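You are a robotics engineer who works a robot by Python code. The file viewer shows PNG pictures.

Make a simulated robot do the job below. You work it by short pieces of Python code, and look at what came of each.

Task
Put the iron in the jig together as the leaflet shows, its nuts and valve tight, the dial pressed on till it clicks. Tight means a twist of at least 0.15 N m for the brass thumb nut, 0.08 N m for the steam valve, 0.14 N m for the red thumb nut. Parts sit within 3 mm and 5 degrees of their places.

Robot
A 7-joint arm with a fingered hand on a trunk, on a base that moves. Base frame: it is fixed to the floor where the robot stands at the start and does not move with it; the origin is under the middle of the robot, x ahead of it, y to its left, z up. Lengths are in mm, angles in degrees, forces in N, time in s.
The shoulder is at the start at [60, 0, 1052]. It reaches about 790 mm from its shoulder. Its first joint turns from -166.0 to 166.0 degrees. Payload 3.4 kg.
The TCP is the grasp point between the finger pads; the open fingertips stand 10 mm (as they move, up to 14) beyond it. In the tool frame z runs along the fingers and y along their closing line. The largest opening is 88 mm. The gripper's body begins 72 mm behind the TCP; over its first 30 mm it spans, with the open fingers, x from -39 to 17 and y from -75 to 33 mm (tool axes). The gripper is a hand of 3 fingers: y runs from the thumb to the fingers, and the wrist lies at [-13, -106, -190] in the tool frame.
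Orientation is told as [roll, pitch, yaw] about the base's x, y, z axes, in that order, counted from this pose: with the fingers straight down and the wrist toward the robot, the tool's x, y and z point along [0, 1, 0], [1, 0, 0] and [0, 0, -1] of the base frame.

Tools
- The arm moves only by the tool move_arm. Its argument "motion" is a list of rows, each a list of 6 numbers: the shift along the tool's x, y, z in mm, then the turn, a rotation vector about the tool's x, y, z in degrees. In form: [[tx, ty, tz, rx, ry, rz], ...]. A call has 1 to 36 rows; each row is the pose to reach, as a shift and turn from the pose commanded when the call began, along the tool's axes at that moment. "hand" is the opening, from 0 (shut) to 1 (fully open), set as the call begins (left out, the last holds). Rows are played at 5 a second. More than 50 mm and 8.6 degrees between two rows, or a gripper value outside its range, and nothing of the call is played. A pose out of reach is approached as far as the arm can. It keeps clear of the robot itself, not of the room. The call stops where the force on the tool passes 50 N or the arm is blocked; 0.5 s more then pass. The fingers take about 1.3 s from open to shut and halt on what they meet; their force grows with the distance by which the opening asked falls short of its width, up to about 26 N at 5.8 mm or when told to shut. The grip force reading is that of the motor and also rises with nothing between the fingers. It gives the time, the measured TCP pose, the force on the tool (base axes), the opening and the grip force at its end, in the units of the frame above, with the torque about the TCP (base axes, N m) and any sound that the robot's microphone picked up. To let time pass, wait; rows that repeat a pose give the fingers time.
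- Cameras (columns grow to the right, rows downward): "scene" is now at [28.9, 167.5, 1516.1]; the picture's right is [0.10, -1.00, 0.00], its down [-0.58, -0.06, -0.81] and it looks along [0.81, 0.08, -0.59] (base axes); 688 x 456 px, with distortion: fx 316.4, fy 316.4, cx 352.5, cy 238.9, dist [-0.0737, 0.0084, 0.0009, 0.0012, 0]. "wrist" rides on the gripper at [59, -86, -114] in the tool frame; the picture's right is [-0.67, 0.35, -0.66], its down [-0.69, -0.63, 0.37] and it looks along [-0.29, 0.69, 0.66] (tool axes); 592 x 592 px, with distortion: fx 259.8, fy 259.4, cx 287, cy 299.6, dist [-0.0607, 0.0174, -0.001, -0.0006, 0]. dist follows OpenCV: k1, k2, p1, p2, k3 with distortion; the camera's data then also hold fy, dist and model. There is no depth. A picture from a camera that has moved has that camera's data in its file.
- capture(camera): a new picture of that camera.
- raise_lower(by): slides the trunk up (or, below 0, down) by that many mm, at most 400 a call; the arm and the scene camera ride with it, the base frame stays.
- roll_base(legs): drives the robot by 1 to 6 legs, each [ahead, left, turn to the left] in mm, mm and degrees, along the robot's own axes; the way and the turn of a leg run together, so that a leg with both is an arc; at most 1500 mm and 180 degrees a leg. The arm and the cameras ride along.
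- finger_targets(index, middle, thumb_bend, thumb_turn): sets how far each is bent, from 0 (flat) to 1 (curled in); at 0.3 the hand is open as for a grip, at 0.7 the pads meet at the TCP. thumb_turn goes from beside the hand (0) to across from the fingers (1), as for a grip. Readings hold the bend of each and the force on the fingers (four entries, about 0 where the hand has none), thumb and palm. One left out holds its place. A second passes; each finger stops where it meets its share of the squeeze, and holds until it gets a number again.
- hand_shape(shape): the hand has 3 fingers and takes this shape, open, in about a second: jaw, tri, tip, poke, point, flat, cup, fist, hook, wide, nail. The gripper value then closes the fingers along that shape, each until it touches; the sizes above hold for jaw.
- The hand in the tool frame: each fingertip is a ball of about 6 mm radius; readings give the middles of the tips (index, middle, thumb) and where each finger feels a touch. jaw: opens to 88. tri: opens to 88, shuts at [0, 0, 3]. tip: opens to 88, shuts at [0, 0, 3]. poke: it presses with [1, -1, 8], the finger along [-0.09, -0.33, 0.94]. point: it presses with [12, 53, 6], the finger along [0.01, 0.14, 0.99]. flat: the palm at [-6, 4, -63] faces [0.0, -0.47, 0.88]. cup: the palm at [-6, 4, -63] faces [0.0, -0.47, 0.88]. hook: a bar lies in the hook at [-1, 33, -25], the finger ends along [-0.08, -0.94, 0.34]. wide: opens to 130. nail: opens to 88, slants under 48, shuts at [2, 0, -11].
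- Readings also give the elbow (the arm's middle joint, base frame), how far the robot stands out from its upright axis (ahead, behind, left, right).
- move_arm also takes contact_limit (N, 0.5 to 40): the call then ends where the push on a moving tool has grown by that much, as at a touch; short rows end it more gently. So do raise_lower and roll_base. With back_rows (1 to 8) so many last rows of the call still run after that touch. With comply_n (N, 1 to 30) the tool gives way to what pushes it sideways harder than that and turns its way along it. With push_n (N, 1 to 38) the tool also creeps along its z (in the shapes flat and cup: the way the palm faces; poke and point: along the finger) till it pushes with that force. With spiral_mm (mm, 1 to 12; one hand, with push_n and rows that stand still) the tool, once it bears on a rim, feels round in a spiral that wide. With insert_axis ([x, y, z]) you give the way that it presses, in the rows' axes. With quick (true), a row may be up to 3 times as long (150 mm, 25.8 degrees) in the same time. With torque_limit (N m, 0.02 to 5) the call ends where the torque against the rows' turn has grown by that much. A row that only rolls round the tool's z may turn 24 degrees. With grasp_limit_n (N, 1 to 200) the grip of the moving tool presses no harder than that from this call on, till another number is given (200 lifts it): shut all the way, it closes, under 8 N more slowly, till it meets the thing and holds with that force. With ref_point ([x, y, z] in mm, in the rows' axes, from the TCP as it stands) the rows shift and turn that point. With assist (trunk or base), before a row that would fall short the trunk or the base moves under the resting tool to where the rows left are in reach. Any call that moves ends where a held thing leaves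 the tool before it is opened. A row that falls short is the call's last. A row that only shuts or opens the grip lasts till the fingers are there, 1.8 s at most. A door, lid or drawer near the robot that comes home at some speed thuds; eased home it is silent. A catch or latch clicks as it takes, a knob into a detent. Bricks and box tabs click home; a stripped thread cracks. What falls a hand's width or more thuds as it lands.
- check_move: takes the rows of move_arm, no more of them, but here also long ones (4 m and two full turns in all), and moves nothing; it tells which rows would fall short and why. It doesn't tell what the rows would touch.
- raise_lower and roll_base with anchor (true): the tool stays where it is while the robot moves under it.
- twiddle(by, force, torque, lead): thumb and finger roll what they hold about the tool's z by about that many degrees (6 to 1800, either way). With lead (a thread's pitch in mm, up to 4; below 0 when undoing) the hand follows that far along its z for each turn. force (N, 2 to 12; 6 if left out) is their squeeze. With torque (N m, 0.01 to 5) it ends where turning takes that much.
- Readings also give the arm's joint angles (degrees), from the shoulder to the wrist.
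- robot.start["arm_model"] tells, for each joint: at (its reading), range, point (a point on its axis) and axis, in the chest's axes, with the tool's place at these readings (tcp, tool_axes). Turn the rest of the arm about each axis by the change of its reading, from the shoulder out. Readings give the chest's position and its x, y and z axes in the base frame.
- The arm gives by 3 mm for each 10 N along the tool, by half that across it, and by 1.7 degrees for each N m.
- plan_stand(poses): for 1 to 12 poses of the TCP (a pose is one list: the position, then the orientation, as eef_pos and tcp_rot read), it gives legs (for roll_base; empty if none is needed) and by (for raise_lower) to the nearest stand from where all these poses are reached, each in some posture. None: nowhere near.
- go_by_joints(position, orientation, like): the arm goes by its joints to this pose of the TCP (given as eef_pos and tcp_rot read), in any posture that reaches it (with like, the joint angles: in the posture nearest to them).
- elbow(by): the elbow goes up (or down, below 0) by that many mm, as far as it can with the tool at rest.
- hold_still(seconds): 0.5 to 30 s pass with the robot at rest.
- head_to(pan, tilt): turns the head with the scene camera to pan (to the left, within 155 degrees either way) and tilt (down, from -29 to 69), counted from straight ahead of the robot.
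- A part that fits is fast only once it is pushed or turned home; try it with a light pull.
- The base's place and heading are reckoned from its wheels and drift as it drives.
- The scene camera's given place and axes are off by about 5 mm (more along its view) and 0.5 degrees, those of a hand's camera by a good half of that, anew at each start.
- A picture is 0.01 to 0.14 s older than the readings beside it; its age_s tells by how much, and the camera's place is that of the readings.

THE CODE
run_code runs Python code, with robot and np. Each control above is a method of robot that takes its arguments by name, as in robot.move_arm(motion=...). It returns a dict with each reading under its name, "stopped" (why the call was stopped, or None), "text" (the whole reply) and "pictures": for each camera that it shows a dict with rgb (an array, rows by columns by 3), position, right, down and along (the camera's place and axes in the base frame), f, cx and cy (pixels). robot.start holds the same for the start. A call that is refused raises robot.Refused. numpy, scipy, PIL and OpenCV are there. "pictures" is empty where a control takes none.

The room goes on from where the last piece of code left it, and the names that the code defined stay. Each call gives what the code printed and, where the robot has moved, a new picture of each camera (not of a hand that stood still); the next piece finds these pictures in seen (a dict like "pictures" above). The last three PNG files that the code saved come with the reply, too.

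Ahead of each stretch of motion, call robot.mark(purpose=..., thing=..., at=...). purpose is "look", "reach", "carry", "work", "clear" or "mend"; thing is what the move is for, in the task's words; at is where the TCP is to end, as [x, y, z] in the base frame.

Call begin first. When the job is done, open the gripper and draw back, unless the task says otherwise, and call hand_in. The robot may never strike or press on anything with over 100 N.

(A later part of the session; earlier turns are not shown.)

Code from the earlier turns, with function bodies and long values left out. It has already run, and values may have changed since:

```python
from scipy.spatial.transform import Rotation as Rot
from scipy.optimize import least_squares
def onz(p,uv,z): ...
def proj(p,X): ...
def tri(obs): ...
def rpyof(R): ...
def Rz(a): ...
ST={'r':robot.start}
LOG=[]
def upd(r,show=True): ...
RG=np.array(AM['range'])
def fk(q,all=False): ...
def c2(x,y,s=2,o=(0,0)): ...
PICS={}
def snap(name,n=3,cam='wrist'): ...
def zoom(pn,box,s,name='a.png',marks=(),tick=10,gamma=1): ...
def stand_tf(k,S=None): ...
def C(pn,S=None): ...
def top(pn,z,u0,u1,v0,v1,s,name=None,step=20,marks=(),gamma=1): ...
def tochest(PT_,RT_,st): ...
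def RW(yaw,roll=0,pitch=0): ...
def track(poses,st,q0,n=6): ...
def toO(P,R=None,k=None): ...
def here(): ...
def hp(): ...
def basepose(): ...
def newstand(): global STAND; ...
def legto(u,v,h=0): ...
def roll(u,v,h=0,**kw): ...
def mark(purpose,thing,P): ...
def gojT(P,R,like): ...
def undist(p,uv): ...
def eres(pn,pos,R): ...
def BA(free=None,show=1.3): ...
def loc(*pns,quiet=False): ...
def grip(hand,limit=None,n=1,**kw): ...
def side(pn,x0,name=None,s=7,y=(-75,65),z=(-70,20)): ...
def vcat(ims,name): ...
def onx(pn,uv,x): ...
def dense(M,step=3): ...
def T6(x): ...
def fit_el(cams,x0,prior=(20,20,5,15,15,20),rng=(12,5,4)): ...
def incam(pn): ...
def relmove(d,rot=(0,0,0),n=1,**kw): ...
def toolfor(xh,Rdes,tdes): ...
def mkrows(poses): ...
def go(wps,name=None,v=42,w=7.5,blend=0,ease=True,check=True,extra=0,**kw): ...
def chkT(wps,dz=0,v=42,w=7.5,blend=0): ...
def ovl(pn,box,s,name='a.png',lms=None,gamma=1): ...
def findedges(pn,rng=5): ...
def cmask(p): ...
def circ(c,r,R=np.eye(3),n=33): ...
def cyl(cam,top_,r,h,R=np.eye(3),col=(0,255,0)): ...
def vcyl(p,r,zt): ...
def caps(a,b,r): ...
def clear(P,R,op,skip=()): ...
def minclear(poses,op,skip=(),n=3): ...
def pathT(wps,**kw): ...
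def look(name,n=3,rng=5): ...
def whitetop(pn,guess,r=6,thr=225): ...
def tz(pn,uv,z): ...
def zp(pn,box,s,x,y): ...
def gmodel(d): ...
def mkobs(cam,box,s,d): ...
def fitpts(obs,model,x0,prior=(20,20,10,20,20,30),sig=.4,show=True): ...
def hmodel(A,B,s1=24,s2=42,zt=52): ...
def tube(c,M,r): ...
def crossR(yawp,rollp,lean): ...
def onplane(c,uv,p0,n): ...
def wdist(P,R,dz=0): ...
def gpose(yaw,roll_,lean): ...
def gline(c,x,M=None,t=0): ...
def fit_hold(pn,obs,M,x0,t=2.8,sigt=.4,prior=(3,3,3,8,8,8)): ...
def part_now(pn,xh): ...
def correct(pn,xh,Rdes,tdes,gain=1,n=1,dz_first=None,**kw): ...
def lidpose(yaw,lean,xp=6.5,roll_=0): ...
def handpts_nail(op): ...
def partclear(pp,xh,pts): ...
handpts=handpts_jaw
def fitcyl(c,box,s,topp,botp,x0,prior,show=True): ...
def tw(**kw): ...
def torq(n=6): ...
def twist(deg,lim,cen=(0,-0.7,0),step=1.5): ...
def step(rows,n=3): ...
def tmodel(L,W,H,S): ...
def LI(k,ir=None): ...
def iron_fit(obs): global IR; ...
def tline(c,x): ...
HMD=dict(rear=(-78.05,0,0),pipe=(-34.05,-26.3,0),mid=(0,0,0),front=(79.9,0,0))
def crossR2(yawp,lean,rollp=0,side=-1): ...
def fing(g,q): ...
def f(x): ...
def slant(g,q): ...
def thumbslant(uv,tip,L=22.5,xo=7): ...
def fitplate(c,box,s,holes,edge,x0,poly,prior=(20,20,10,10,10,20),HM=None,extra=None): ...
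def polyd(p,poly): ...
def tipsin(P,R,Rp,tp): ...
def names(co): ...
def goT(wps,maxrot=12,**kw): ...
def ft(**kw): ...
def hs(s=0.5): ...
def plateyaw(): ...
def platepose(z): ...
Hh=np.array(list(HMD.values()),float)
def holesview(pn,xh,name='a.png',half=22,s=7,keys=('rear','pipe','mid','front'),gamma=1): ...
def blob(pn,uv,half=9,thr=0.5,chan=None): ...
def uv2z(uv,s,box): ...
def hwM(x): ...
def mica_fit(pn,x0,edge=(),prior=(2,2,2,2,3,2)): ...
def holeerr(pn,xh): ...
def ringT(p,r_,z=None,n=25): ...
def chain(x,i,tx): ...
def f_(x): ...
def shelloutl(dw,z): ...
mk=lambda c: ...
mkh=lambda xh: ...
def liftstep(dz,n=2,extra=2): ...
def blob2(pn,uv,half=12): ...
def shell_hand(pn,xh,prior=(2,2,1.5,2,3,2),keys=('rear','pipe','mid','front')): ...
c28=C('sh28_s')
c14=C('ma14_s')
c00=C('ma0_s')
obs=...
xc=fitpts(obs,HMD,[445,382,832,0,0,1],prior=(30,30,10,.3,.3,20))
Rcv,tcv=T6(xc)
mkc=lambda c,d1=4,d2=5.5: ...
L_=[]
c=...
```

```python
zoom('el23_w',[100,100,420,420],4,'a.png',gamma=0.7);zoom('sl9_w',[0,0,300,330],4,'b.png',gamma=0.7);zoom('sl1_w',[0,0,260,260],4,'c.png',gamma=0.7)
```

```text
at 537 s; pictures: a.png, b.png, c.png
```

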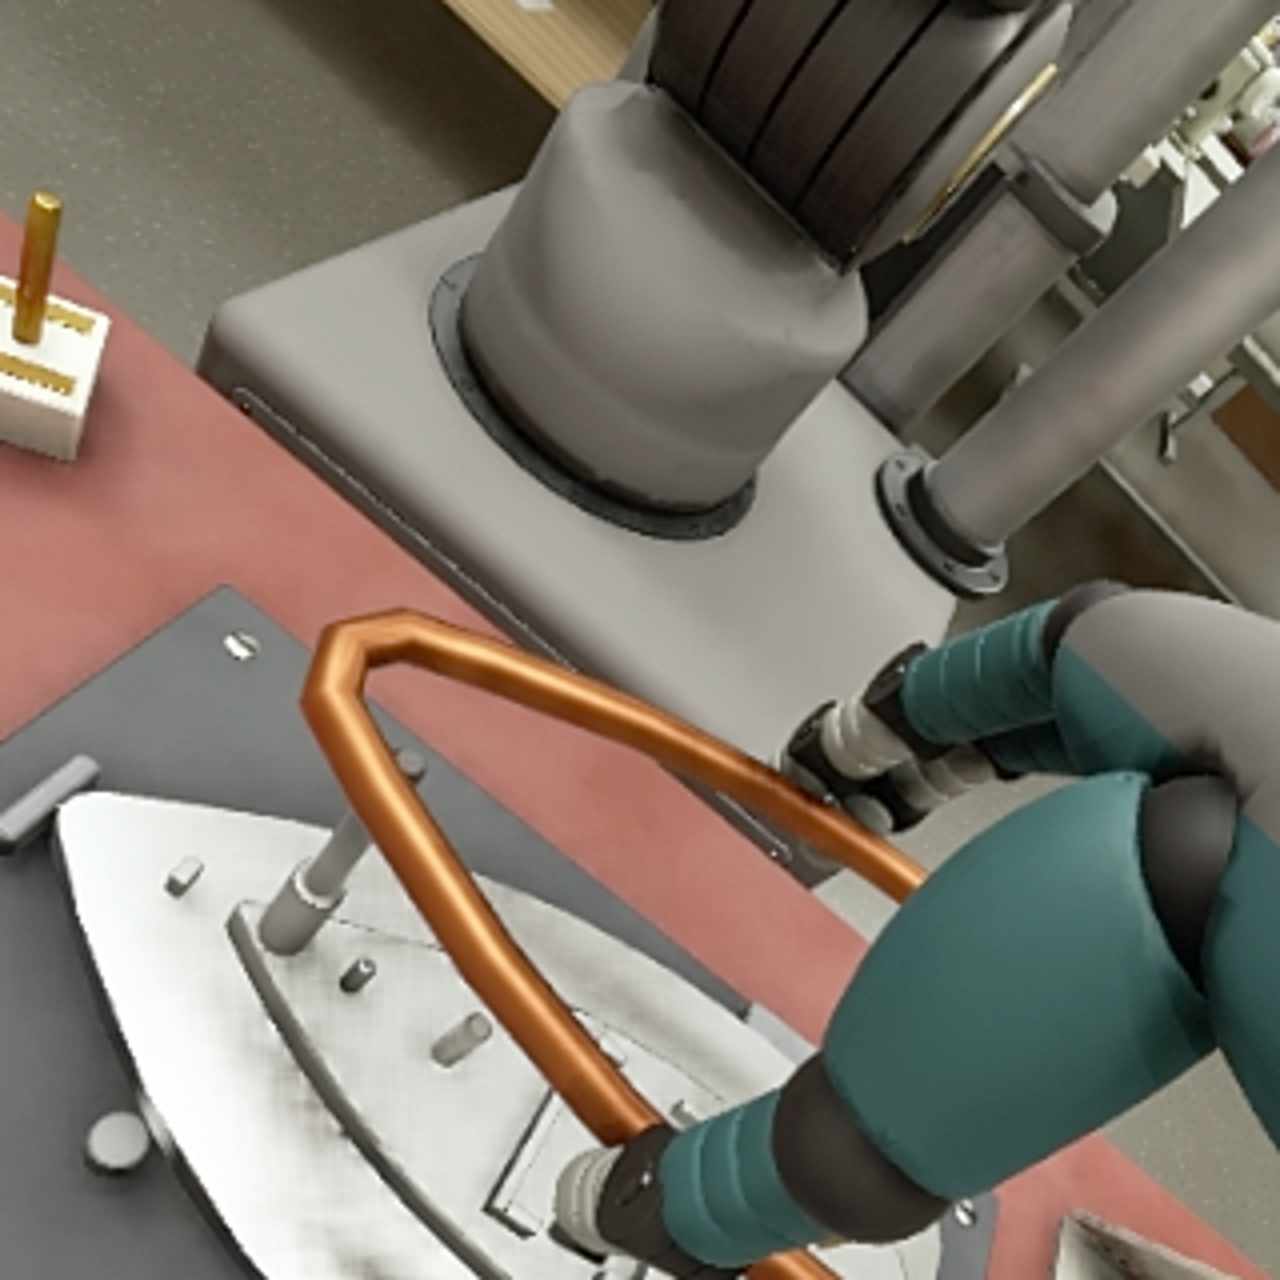

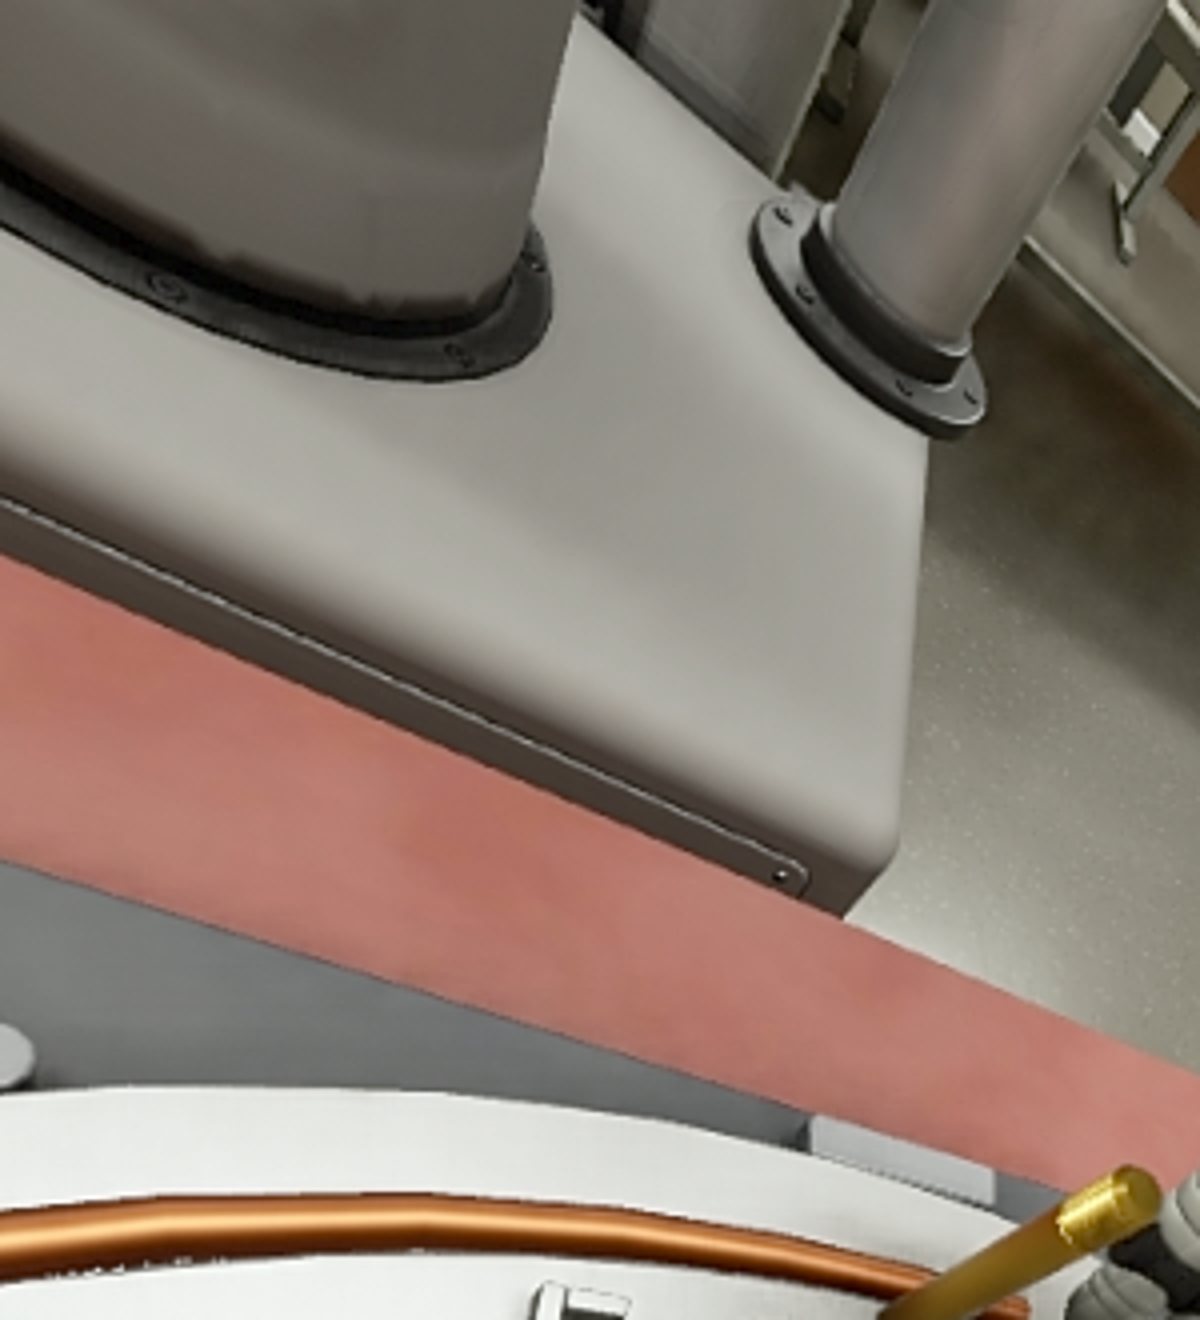

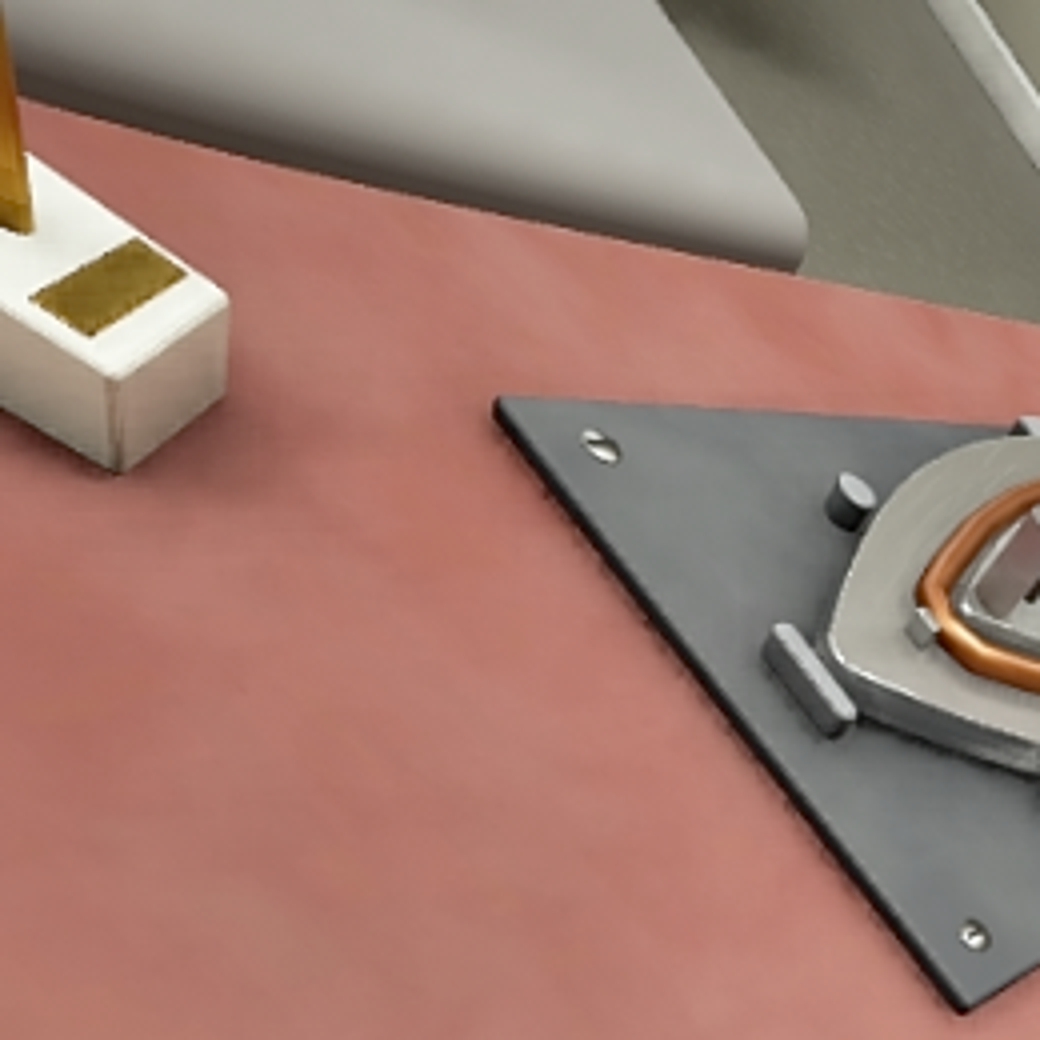

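```python
def armpts(q,st):
    u,v,h,cz=st;P_,R_,pts=fk(np.array(q,float),True);o=np.array([u,v,cz]);Rh_=Rz(h)
    return Rh_@P_+o,Rh_@R_,pts@Rh_.T+o
qn=ST['r']['joint angles'];stn=(*basepose(),ST['r']['chest position'][2]);P_,R_,pts=armpts(qn,stn);print(P_,here()[0],pts.round(0))
c=C('sh28_s');ax5=(pts[5]-pts[4]);L5=np.linalg.norm(ax5);ax5/=L5;print(L5)
mk_=[(proj(c,pts[1:]),(255,0,0)),(proj(c,np.array([pts[4]+ax5*s_ for s_ in np.arange(-100,211,50)])),(0,255,0))]
for s_,r_ in((-50,55),(0,52),(50,48),(100,42),(150,40),(210,45)):
    cc=pts[4]+ax5*s_;e1=np.cross(ax5,[0,0,1.]);e1/=np.linalg.norm(e1);e2=np.cross(ax5,e1);a=np.linspace(0,2*np.pi,30)
    mk_.append((proj(c,cc+r_*(np.outer(np.cos(a),e1)+np.outer(np.sin(a),e2))),(255,255,0),'l'))
zoom('sh28_s',[340,50,688,400],3,'a.png',mk_)
```

```text
[129.17 -54.96 986.69] [126.69 -56.33 985.8 ] [[-245.  -92.  883.]
 [-245.  -92. 1036.]
 [-261.  -94. 1113.]
 [-264.  -97. 1298.]
 [-161.  -91. 1279.]
 [  22.  -77. 1175.]
 [  65.  -74. 1120.]]
211.2108188516867
at 537 s; pictures: a.png
```

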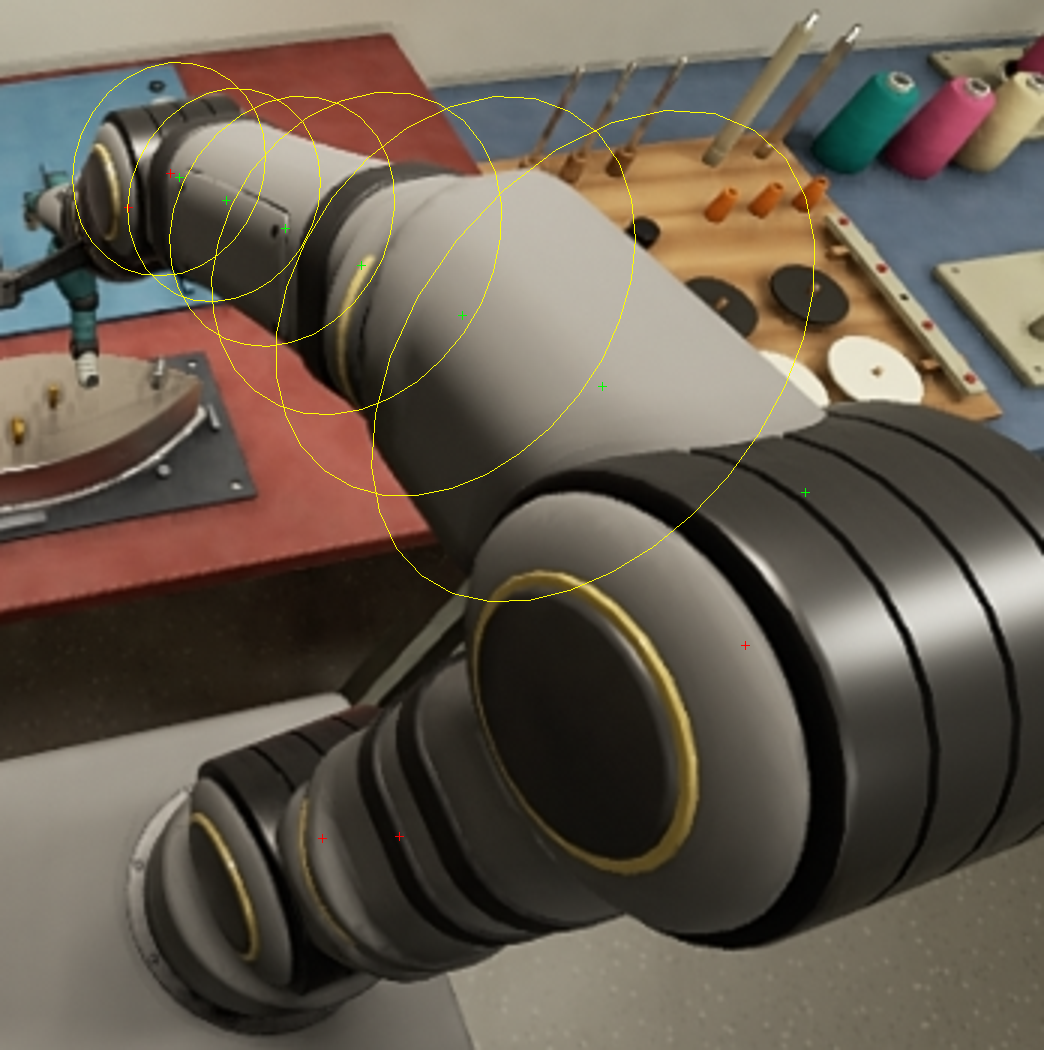

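```python
def segd(a,b,X):
    ab=b-a;t=np.clip((X-a)@ab/(ab@ab),0,1);return np.linalg.norm(X-a-t[:,None]*ab,axis=1)
_s,_v=np.meshgrid(np.linspace(0,1,31),np.linspace(99,522,60))
LEAF=np.c_[34+_s.ravel()*(186+(_v.ravel()-100)*0.008-34)+2,_v.ravel(),825+_s.ravel()*(1086-825)]
LEAF=np.vstack([LEAF]+[np.linspace([145,v_,1015],[220,v_,824],20) for v_ in(165,455)])
def armclear(q,st):
    P_,R_,p=armpts(q,st)
    out={'fore':segd(p[5],p[4],LEAF).min()-38,'fore2':segd(p[4],p[3],LEAF).min()-45,'elbow':np.linalg.norm(LEAF-p[3],axis=1).min()-62,'upper':segd(p[1],p[3],LEAF).min()-52,'wrist':np.linalg.norm(LEAF-p[5],axis=1).min()-52}
    H_=handpts(125);X=P_+H_[:,:3]@R_.T;out['hand']=min(np.linalg.norm(LEAF-x,axis=1).min()-r_ for x,r_ in zip(X,H_[:,3]))
    return {k:round(float(v)) for k,v in out.items()}
def ikT(P,R,st,q0,q3=None):
    Pc_,Rc_=tochest(P,R,(st[0],st[1],st[2],st[3]-1050.6))
    def f(q):
        p,r=fk(q);return np.r_[p-Pc_,Rot.from_matrix(r@Rc_.T).as_rotvec()*200,(q-q0)*0.003,0 if q3 is None else (q[2]-q3)*0.3]
    s=least_squares(f,np.clip(q0,RG[:,0]+1,RG[:,1]-1),bounds=(RG[:,0],RG[:,1]));return s.x,np.linalg.norm(s.fun[:6])
for lam in(10,12,15,18,22):
    for q3 in(-7,15,-30):
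        st_=(-200,218,0,1114);q,e=ikT([437,378,830.5],RW(91,-lam,0),st_,np.array([5,65,-8,40,50,70,-120.]),q3)
        print(lam,q3,q.round(0),round(e,1),armclear(q,st_))
```

```text
10 -7 [  -8.   83.   -7.   32.   50.   62. -110.] 0.0 {'fore': 3, 'fore2': -23, 'elbow': 11, 'upper': 21, 'wrist': 186, 'hand': 186}
10 15 [  -1.   83.   15.   32.   26.   59. -105.] 0.0 {'fore': 4, 'fore2': -24, 'elbow': 9, 'upper': 19, 'wrist': 186, 'hand': 186}
10 -30 [ -14.   85.  -30.   32.   74.   67. -113.] 0.0 {'fore': -3, 'fore2': -29, 'elbow': 10, 'upper': 20, 'wrist': 186, 'hand': 186}
12 -7 [  -8.   79.   -7.   38.   52.   58. -114.] 0.0 {'fore': 8, 'fore2': -11, 'elbow': 20, 'upper': 30, 'wrist': 180, 'hand': 183}
12 15 [  -0.   80.   15.   38.   28.   54. -108.] 0.0 {'fore': 8, 'fore2': -12, 'elbow': 17, 'upper': 27, 'wrist': 180, 'hand': 183}
12 -30 [ -16.   82.  -30.   38.   76.   65. -118.] 0.0 {'fore': 0, 'fore2': -19, 'elbow': 19, 'upper': 29, 'wrist': 180, 'hand': 183}
15 -7 [  -9.   75.   -7.   46.   55.   54. -121.] 0.0 {'fore': 13, 'fore2': 1, 'elbow': 32, 'upper': 42, 'wrist': 171, 'hand': 176}
15 15 [   1.   76.   15.   46.   31.   49. -113.] 0.0 {'fore': 13, 'fore2': -1, 'elbow': 28, 'upper': 38, 'wrist': 171, 'hand': 176}
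15 -30 [ -18.   78.  -30.   46.   79.   61. -124.] 0.0 {'fore': 3, 'fore2': -9, 'elbow': 30, 'upper': 40, 'wrist': 171, 'hand': 176}
18 -7 [  -9.   72.   -7.   52.   59.   50. -127.] 0.0 {'fore': 17, 'fore2': 8, 'elbow': 43, 'upper': 53, 'wrist': 163, 'hand': 167}
18 15 [   1.   73.   15.   52.   34.   44. -119.] 0.0 {'fore': 17, 'fore2': 7, 'elbow': 38, 'upper': 48, 'wrist': 163, 'hand': 167}
18 -30 [ -20.   76.  -30.   52.   82.   59. -130.] 0.0 {'fore': 6, 'fore2': -3, 'elbow': 39, 'upper': 49, 'wrist': 163, 'hand': 167}
22 -7 [ -10.   69.   -7.   59.   65.   46. -135.] 0.0 {'fore': 19, 'fore2': 14, 'elbow': 55, 'upper': 65, 'wrist': 152, 'hand': 156}
22 15 [   2.   70.   15.   59.   39.   38. -126.] 0.0 {'fore': 20, 'fore2': 13, 'elbow': 50, 'upper': 60, 'wrist': 152, 'hand': 156}
22 -30 [ -22.   73.  -30.   59.   87.   55. -138.] 0.0 {'fore': 7, 'fore2': 1, 'elbow': 50, 'upper': 60, 'wrist': 152, 'hand': 156}
at 537 s; pictures: none, as the robot has not moved
```

```python
hole=np.array([441.6,378,832.7]);tipc=np.array([1.5,1,2.4])
for yaw in(0,30,60):
  for pit in(-10,0,10,20):
    for rl in(0,-15):
        R_=RW(yaw,rl,pit);P_=hole+[0,0,3.5]-R_@tipc;st_=(-200,218,0,1114)
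        q,e=ikT(P_,R_,st_,np.array([15,55,-5,60,10,30,-yaw*1.]),-3);fd=R_@[-0.09,-0.33,0.94]
        print(yaw,pit,rl,q.round(0),round(e,1),(P_+R_@[-13,-106,-190]).round(0),'finger',fd.round(2),{k:v for k,v in armclear(q,st_).items() if k in('fore','fore2','elbow')})
```

```text
0 -10 0 [-20.  58.  -3.  82.  68. -13. -53.] 0.0 [ 303.  364. 1007.] finger [-0.16 -0.09 -0.98] {'fore': 0, 'fore2': 39, 'elbow': 109}
0 -10 -15 [-26.  62.  -3.  75. -84.  27.  95.] 0.0 [ 303.  414. 1004.] finger [-0.17 -0.33 -0.93] {'fore': -7, 'fore2': 30, 'elbow': 99}
0 0 0 [-19.  61.  -3.  72. -35.  15.  50.] 0.0 [ 335.  364. 1029.] finger [-0.33 -0.09 -0.94] {'fore': 20, 'fore2': 40, 'elbow': 98}
0 0 -15 [-24.  65.  -3.  64. -51.  30.  59.] 0.0 [ 335.  414. 1026.] finger [-0.33 -0.33 -0.88] {'fore': 11, 'fore2': 28, 'elbow': 86}
0 10 0 [-18.  66.  -3.  57. -10.  31.  24.] 0.0 [ 370.  364. 1044.] finger [-0.49 -0.09 -0.87] {'fore': 29, 'fore2': 31, 'elbow': 72}
0 10 -15 [-22.  72.  -3.  48. -28.  42.  34.] 0.0 [ 369.  414. 1041.] finger [-0.48 -0.33 -0.81] {'fore': 16, 'fore2': 14, 'elbow': 57}
0 20 0 [-16.  79.  -3.  31.  -2.  53.  17.] 0.0 [ 407.  364. 1054.] finger [-0.63 -0.09 -0.77] {'fore': 10, 'fore2': -4, 'elbow': 25}
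0 20 -15 [-20.  89.  -3.  14. -16.  64.  18.] 5.4 [ 406.  414. 1051.] finger [-0.61 -0.33 -0.72] {'fore': -20, 'fore2': -36, 'elbow': 10}
30 -10 0 [ -12.   60.   -3.   79.  104.   17. -116.] 0.0 [ 329.  296. 1007.] finger [-0.1  -0.16 -0.98] {'fore': 14, 'fore2': 33, 'elbow': 96}
30 -10 -15 [-18.  58.  -3.  83.  -1. -10. -16.] 0.0 [ 304.  340. 1004.] finger [ 0.02 -0.37 -0.93] {'fore': 1, 'fore2': 39, 'elbow': 109}
30 0 0 [-13.  62.  -3.  68.  45.  19. -57.] 0.0 [ 356.  312. 1029.] finger [-0.24 -0.24 -0.94] {'fore': 28, 'fore2': 35, 'elbow': 86}
30 0 -15 [-18.  60.  -3.  74. -14.   7.  -4.] 0.0 [ 331.  355. 1026.] finger [-0.12 -0.45 -0.88] {'fore': 18, 'fore2': 41, 'elbow': 101}
30 10 0 [-14.  69.  -3.  53.  19.  34. -30.] 0.0 [ 387.  329. 1044.] finger [-0.38 -0.32 -0.87] {'fore': 31, 'fore2': 26, 'elbow': 60}
30 10 -15 [-19.  65.  -3.  60.  -8.  25. -11.] 0.0 [ 361.  373. 1041.] finger [-0.25 -0.53 -0.81] {'fore': 27, 'fore2': 32, 'elbow': 78}
30 20 0 [-14.  89.  -3.  14.   9.  61. -19.] 0.8 [ 419.  348. 1054.] finger [-0.5  -0.39 -0.77] {'fore': -8, 'fore2': -35, 'elbow': 3}
30 20 -15 [-19.  76.  -3.  37.  -7.  47. -14.] 0.0 [ 393.  391. 1051.] finger [-0.37 -0.59 -0.72] {'fore': 14, 'fore2': 5, 'elbow': 37}
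60 -10 0 [  -5.   71.   -3.   57.   67.   44. -103.] 0.0 [ 385.  251. 1007.] finger [-0.   -0.19 -0.98] {'fore': 18, 'fore2': 10, 'elbow': 47}
60 -10 -15 [  -9.   62.   -3.   75.   91.   29. -134.] 0.0 [ 341.  276. 1004.] finger [ 0.2  -0.31 -0.93] {'fore': 16, 'fore2': 27, 'elbow': 85}
60 0 0 [ -8.  73.  -3.  48.  47.  45. -83.] 0.0 [ 401.  278. 1029.] finger [-0.09 -0.33 -0.94] {'fore': 21, 'fore2': 11, 'elbow': 40}
60 0 -15 [ -12.   63.   -3.   68.   60.   25. -104.] 0.0 [ 357.  303. 1026.] finger [ 0.12 -0.45 -0.88] {'fore': 27, 'fore2': 34, 'elbow': 84}
60 10 0 [-10.  80.  -3.  31.  29.  54. -64.] 0.0 [ 418.  308. 1044.] finger [-0.17 -0.47 -0.87] {'fore': 10, 'fore2': -10, 'elbow': 17}
60 10 -15 [-14.  66.  -3.  59.  28.  30. -74.] 0.0 [ 374.  333. 1041.] finger [ 0.05 -0.58 -0.81] {'fore': 32, 'fore2': 32, 'elbow': 72}
60 20 0 [-13.  89.  -3.  14.  17.  64. -53.] 11.6 [ 437.  341. 1054.] finger [-0.24 -0.59 -0.77] {'fore': -7, 'fore2': -35, 'elbow': 2}
60 20 -15 [-17.  73.  -3.  44.   9.  43. -57.] 0.0 [ 393.  365. 1051.] finger [-0.02 -0.7  -0.72] {'fore': 24, 'fore2': 16, 'elbow': 47}
at 537 s; pictures: none, as the robot has not moved
```

```python
Gc=np.array([437,378,830.5]);Rg=RW(91,-18,-1.0)
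btc=np.array([-198,216.]);db=btc-basepose()[:2]
mark('reach','blue cover',Gc)
r=upd(robot.raise_lower(by=78));hp()
Pn,Rn=here();W2=(np.r_[Gc[:2]-db,945],Rg)
wp=[(np.array([235,-40,1030.]),RW(45,-8,0)),W2]
pp=pathT(wp,blend=30);print(W2[0],len(pp),chkT(wp,blend=30),minclear(pp,128))
q=np.array(ST['r']['joint angles']);stn=(*basepose(),ST['r']['chest position'][2]);worst={}
for P_,R_ in pp:
    q,e=ikT(P_,R_,stn,q,-5)
    for k,v in armclear(q,stn).items(): worst[k]=min(worst.get(k,1e9),v)
print(q.round(0),worst)
worst={}
for t in np.linspace(0,1,12):
    for k,v in armclear(q,(stn[0]+t*db[0],stn[1]+t*db[1],0,stn[3])).items(): worst[k]=min(worst.get(k,1e9),v)
print(worst)
```

```text
t 539.0 pos [521.0, 193.6, 1064.2] rot [2.3, -0.4, 13.1] F [-0.2, 0.1, -0.1] T [0.01, -0.02, -0.03] open 127.4 gf 0.1 stop None
  T: [ 125.9  -57.3 1064.2] yaw 1.2 roll 2.3 pitch -0.4 q [-8, -12, -4, 131, -1, 23, 4] chest z 1113.3
[329.31  70.16 945.  ] 14 every row is in reach [('handle', 56.4), ('h2', 56.6), ('h3', 83.7)]
[  -8.   57.   -5.   58.   52.   56. -118.] {'fore': 125, 'fore2': 176, 'elbow': 230, 'upper': 240, 'wrist': 122, 'hand': 85}
{'fore': 62, 'fore2': 86, 'elbow': 107, 'upper': 117, 'wrist': 93, 'hand': 74}
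at 539 s; pictures: scene, wrist
```

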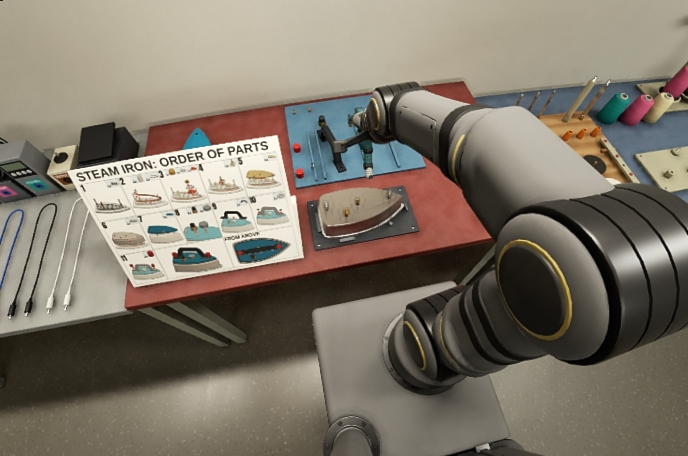

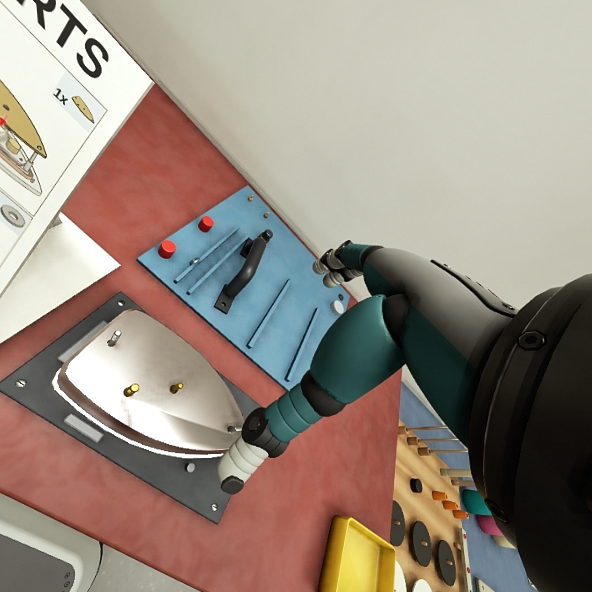

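```python
r=goT(wp,maxrot=100,blend=30,hand=0.88)
q=np.array(r['joint angles']);stn=(*basepose(),r['chest position'][2]);worst={}
for t in np.linspace(0,1,12):
    for k,v in armclear(q,(stn[0]+t*db[0],stn[1]+t*db[1],0,stn[3])).items(): worst[k]=min(worst.get(k,1e9),v)
print(worst,r['fingertips'])
if min(worst.values())>45:
    r=roll(btc[0]-3,btc[1],0)
    snap('cv0',3);snap('cv0',3,'scene');loc('cv0_w','cv0_s');hp();print(basepose(),armclear(np.array(r['joint angles']),(*basepose(),r['chest position'][2])))
    zoom('cv0_w',[40,200,440,560],3,'a.png',mkc(C('cv0_w')),gamma=0.8)
```

```text
t 543.0 pos [694.2, 361.8, 945.8] rot [-18.1, -0.7, 102.8] F [0.3, -0.7, -1.3] T [-0.01, 0.02, -0.03] open 112.4 gf 0.0 stop None
    {"joints allow a turn about the tool's z of": [50.0, -20.0]}
  T: [330.   71.6 945.8] yaw 90.9 roll -18.1 pitch -0.7 q [-5, 57, 2, 57, 44, 54, -115] chest z 1113.7
{'fore': 63, 'fore2': 85, 'elbow': 104, 'upper': 114, 'wrist': 94, 'hand': 75} [[5.9, 63.3, -5.1], [-8.3, 62.1, -4.8], [-0.3, -62.8, -6.7]]
t 545.0 pos [737.1, 695.6, 946.0] rot [-18.1, -0.7, 102.4] F [-0.3, 0.5, 0.6] T [0.03, 0.01, -0.05] open 112.4 gf 0.1 stop None
  base [-196.1  231.6   -0.4]
  T: [440.7 389.4 946. ] yaw 90.5 roll -18.1 pitch -0.7 q [-4, 57, 2, 57, 44, 54, -115] chest z 1113.6
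loc [('cv0_w', [], None), ('cv0_s', ['pBC', 'pCD', 'pDA', 'mBC', 'mCD', 'mDA'], array([ 0.  , -0.  ,  0.05, -0.01, -0.03, -0.  ]))] [(('stand', 11), array([-0.59, -3.67, -1.08]), array([2.59, 3.09, 0.26]))]
  T: [436.1 382.9 946. ] yaw 90.4 roll -18.1 pitch -0.7 q [-4, 57, 2, 57, 44, 54, -115] chest z 1113.6
(np.float64(-201.04367797954313), np.float64(226.18368099718595), np.float64(-0.48215032096450194)) {'fore': 85, 'fore2': 85, 'elbow': 105, 'upper': 115, 'wrist': 155, 'hand': 138}
at 545 s; pictures: scene, wrist, a.png
```

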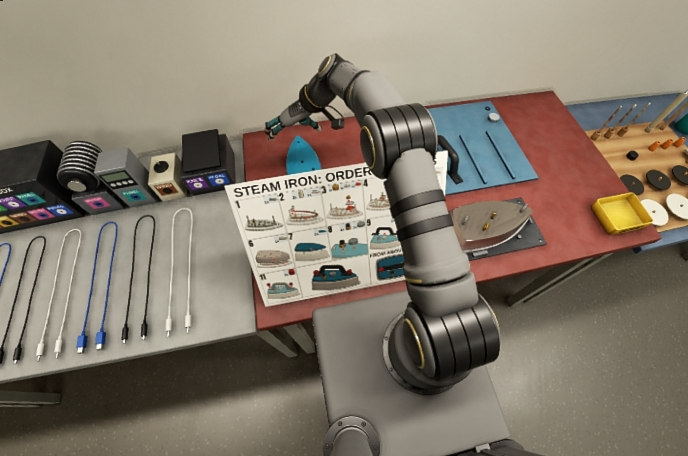

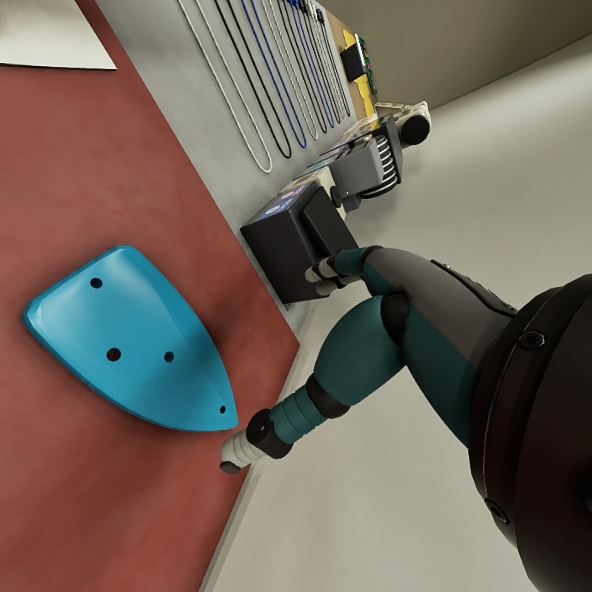

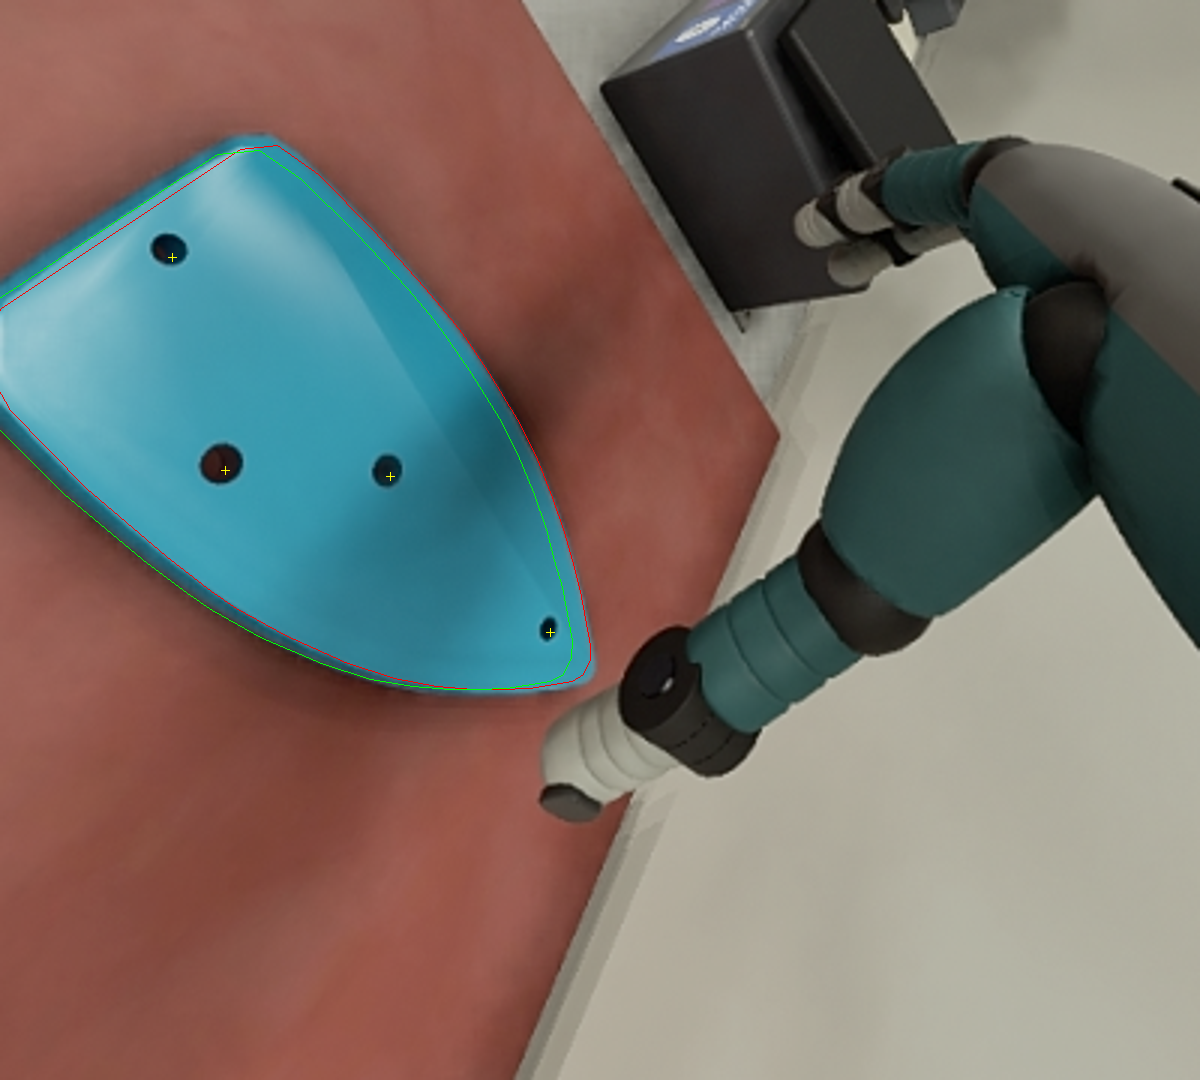

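```python
c=C('cv0_w');box=[40,200,440,560]
xc2=fitpts(mkobs(c,box,3,{'rear':(169,249),'pipe':(221,463),'mid':(387,470),'front':(548,628)}),HMD,xc,prior=(6,6,1.5,.3,.3,2));Rcv,tcv=T6(xc2)
im=top('cv0_w',xc2[2]-1.5,335,565,315,445,5,'b.png',marks=[(shelloutl(6,0)@Rcv.T+tcv,(255,0,0))],gamma=0.8)
Pt,Rt=incam('cv0_w');lam=18
Rg=RW(90+xc2[5]+1.0,-lam,-1.0)
Gc=tcv+Rcv@[-2,0,0];Gc[2]=822.3+9;d=Gc-Pt;Pn,Rn=here();Rn=Rg@Rt.T@Rn
q=np.array(ST['r']['joint angles']);stn=(*basepose(),ST['r']['chest position'][2])
for dz in(30,0): q_,e=ikT(Pn+d+[0,0,dz],Rn,stn,q,q[2]);print(dz,q_.round(0),armclear(q_,stn))
r=goT([(Pn+d+[0,0,60],Rn),(Pn+d+[0,0,32],Rn)],v=25,extra=1,hand=0.85)
print(armclear(np.array(r['joint angles']),(*basepose(),r['chest position'][2])),r['fingertips'])
snap('cv1',3);snap('cv1',3,'scene');c=C('cv1_w')
zoom('cv1_w',[60,170,440,540],3,'a.png',mkc(c,6,6),gamma=0.8);zoom('cv1_s',[210,40,470,260],5,'c.png')
```

```text
fit [439.62 378.68 832.64   0.04   0.     0.9 ] rms 0.12 px sd [0.28 0.3  0.68 0.3  0.26 0.18]
30 [  -4.   68.    2.   54.   49.   50. -124.] {'fore': 35, 'fore2': 29, 'elbow': 58, 'upper': 68, 'wrist': 157, 'hand': 161}
0 [  -4.   73.    2.   51.   50.   49. -125.] {'fore': 16, 'fore2': 6, 'elbow': 39, 'upper': 49, 'wrist': 165, 'hand': 169}
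t 546.5 pos [738.3, 690.2, 863.6] rot [-18.0, -1.1, 103.9] F [-0.5, 0.3, 0.0] T [-0.03, 0.01, -0.01] open 111.6 gf 0.0 stop None
    {"joints allow a turn about the tool's z of": [40.0, -10.0]}
  T: [436.1 377.4 863.6] yaw 91.9 roll -18.0 pitch -1.1 q [-2, 68, 5, 53, 45, 50, -122] chest z 1114.3
{'fore': 36, 'fore2': 30, 'elbow': 57, 'upper': 67, 'wrist': 158, 'hand': 163} [[4.5, 60.5, -3.8], [-9.5, 61.2, -3.5], [0.6, -61.9, -4.7]]
at 546 s; pictures: scene, wrist, b.png, a.png, c.png
```

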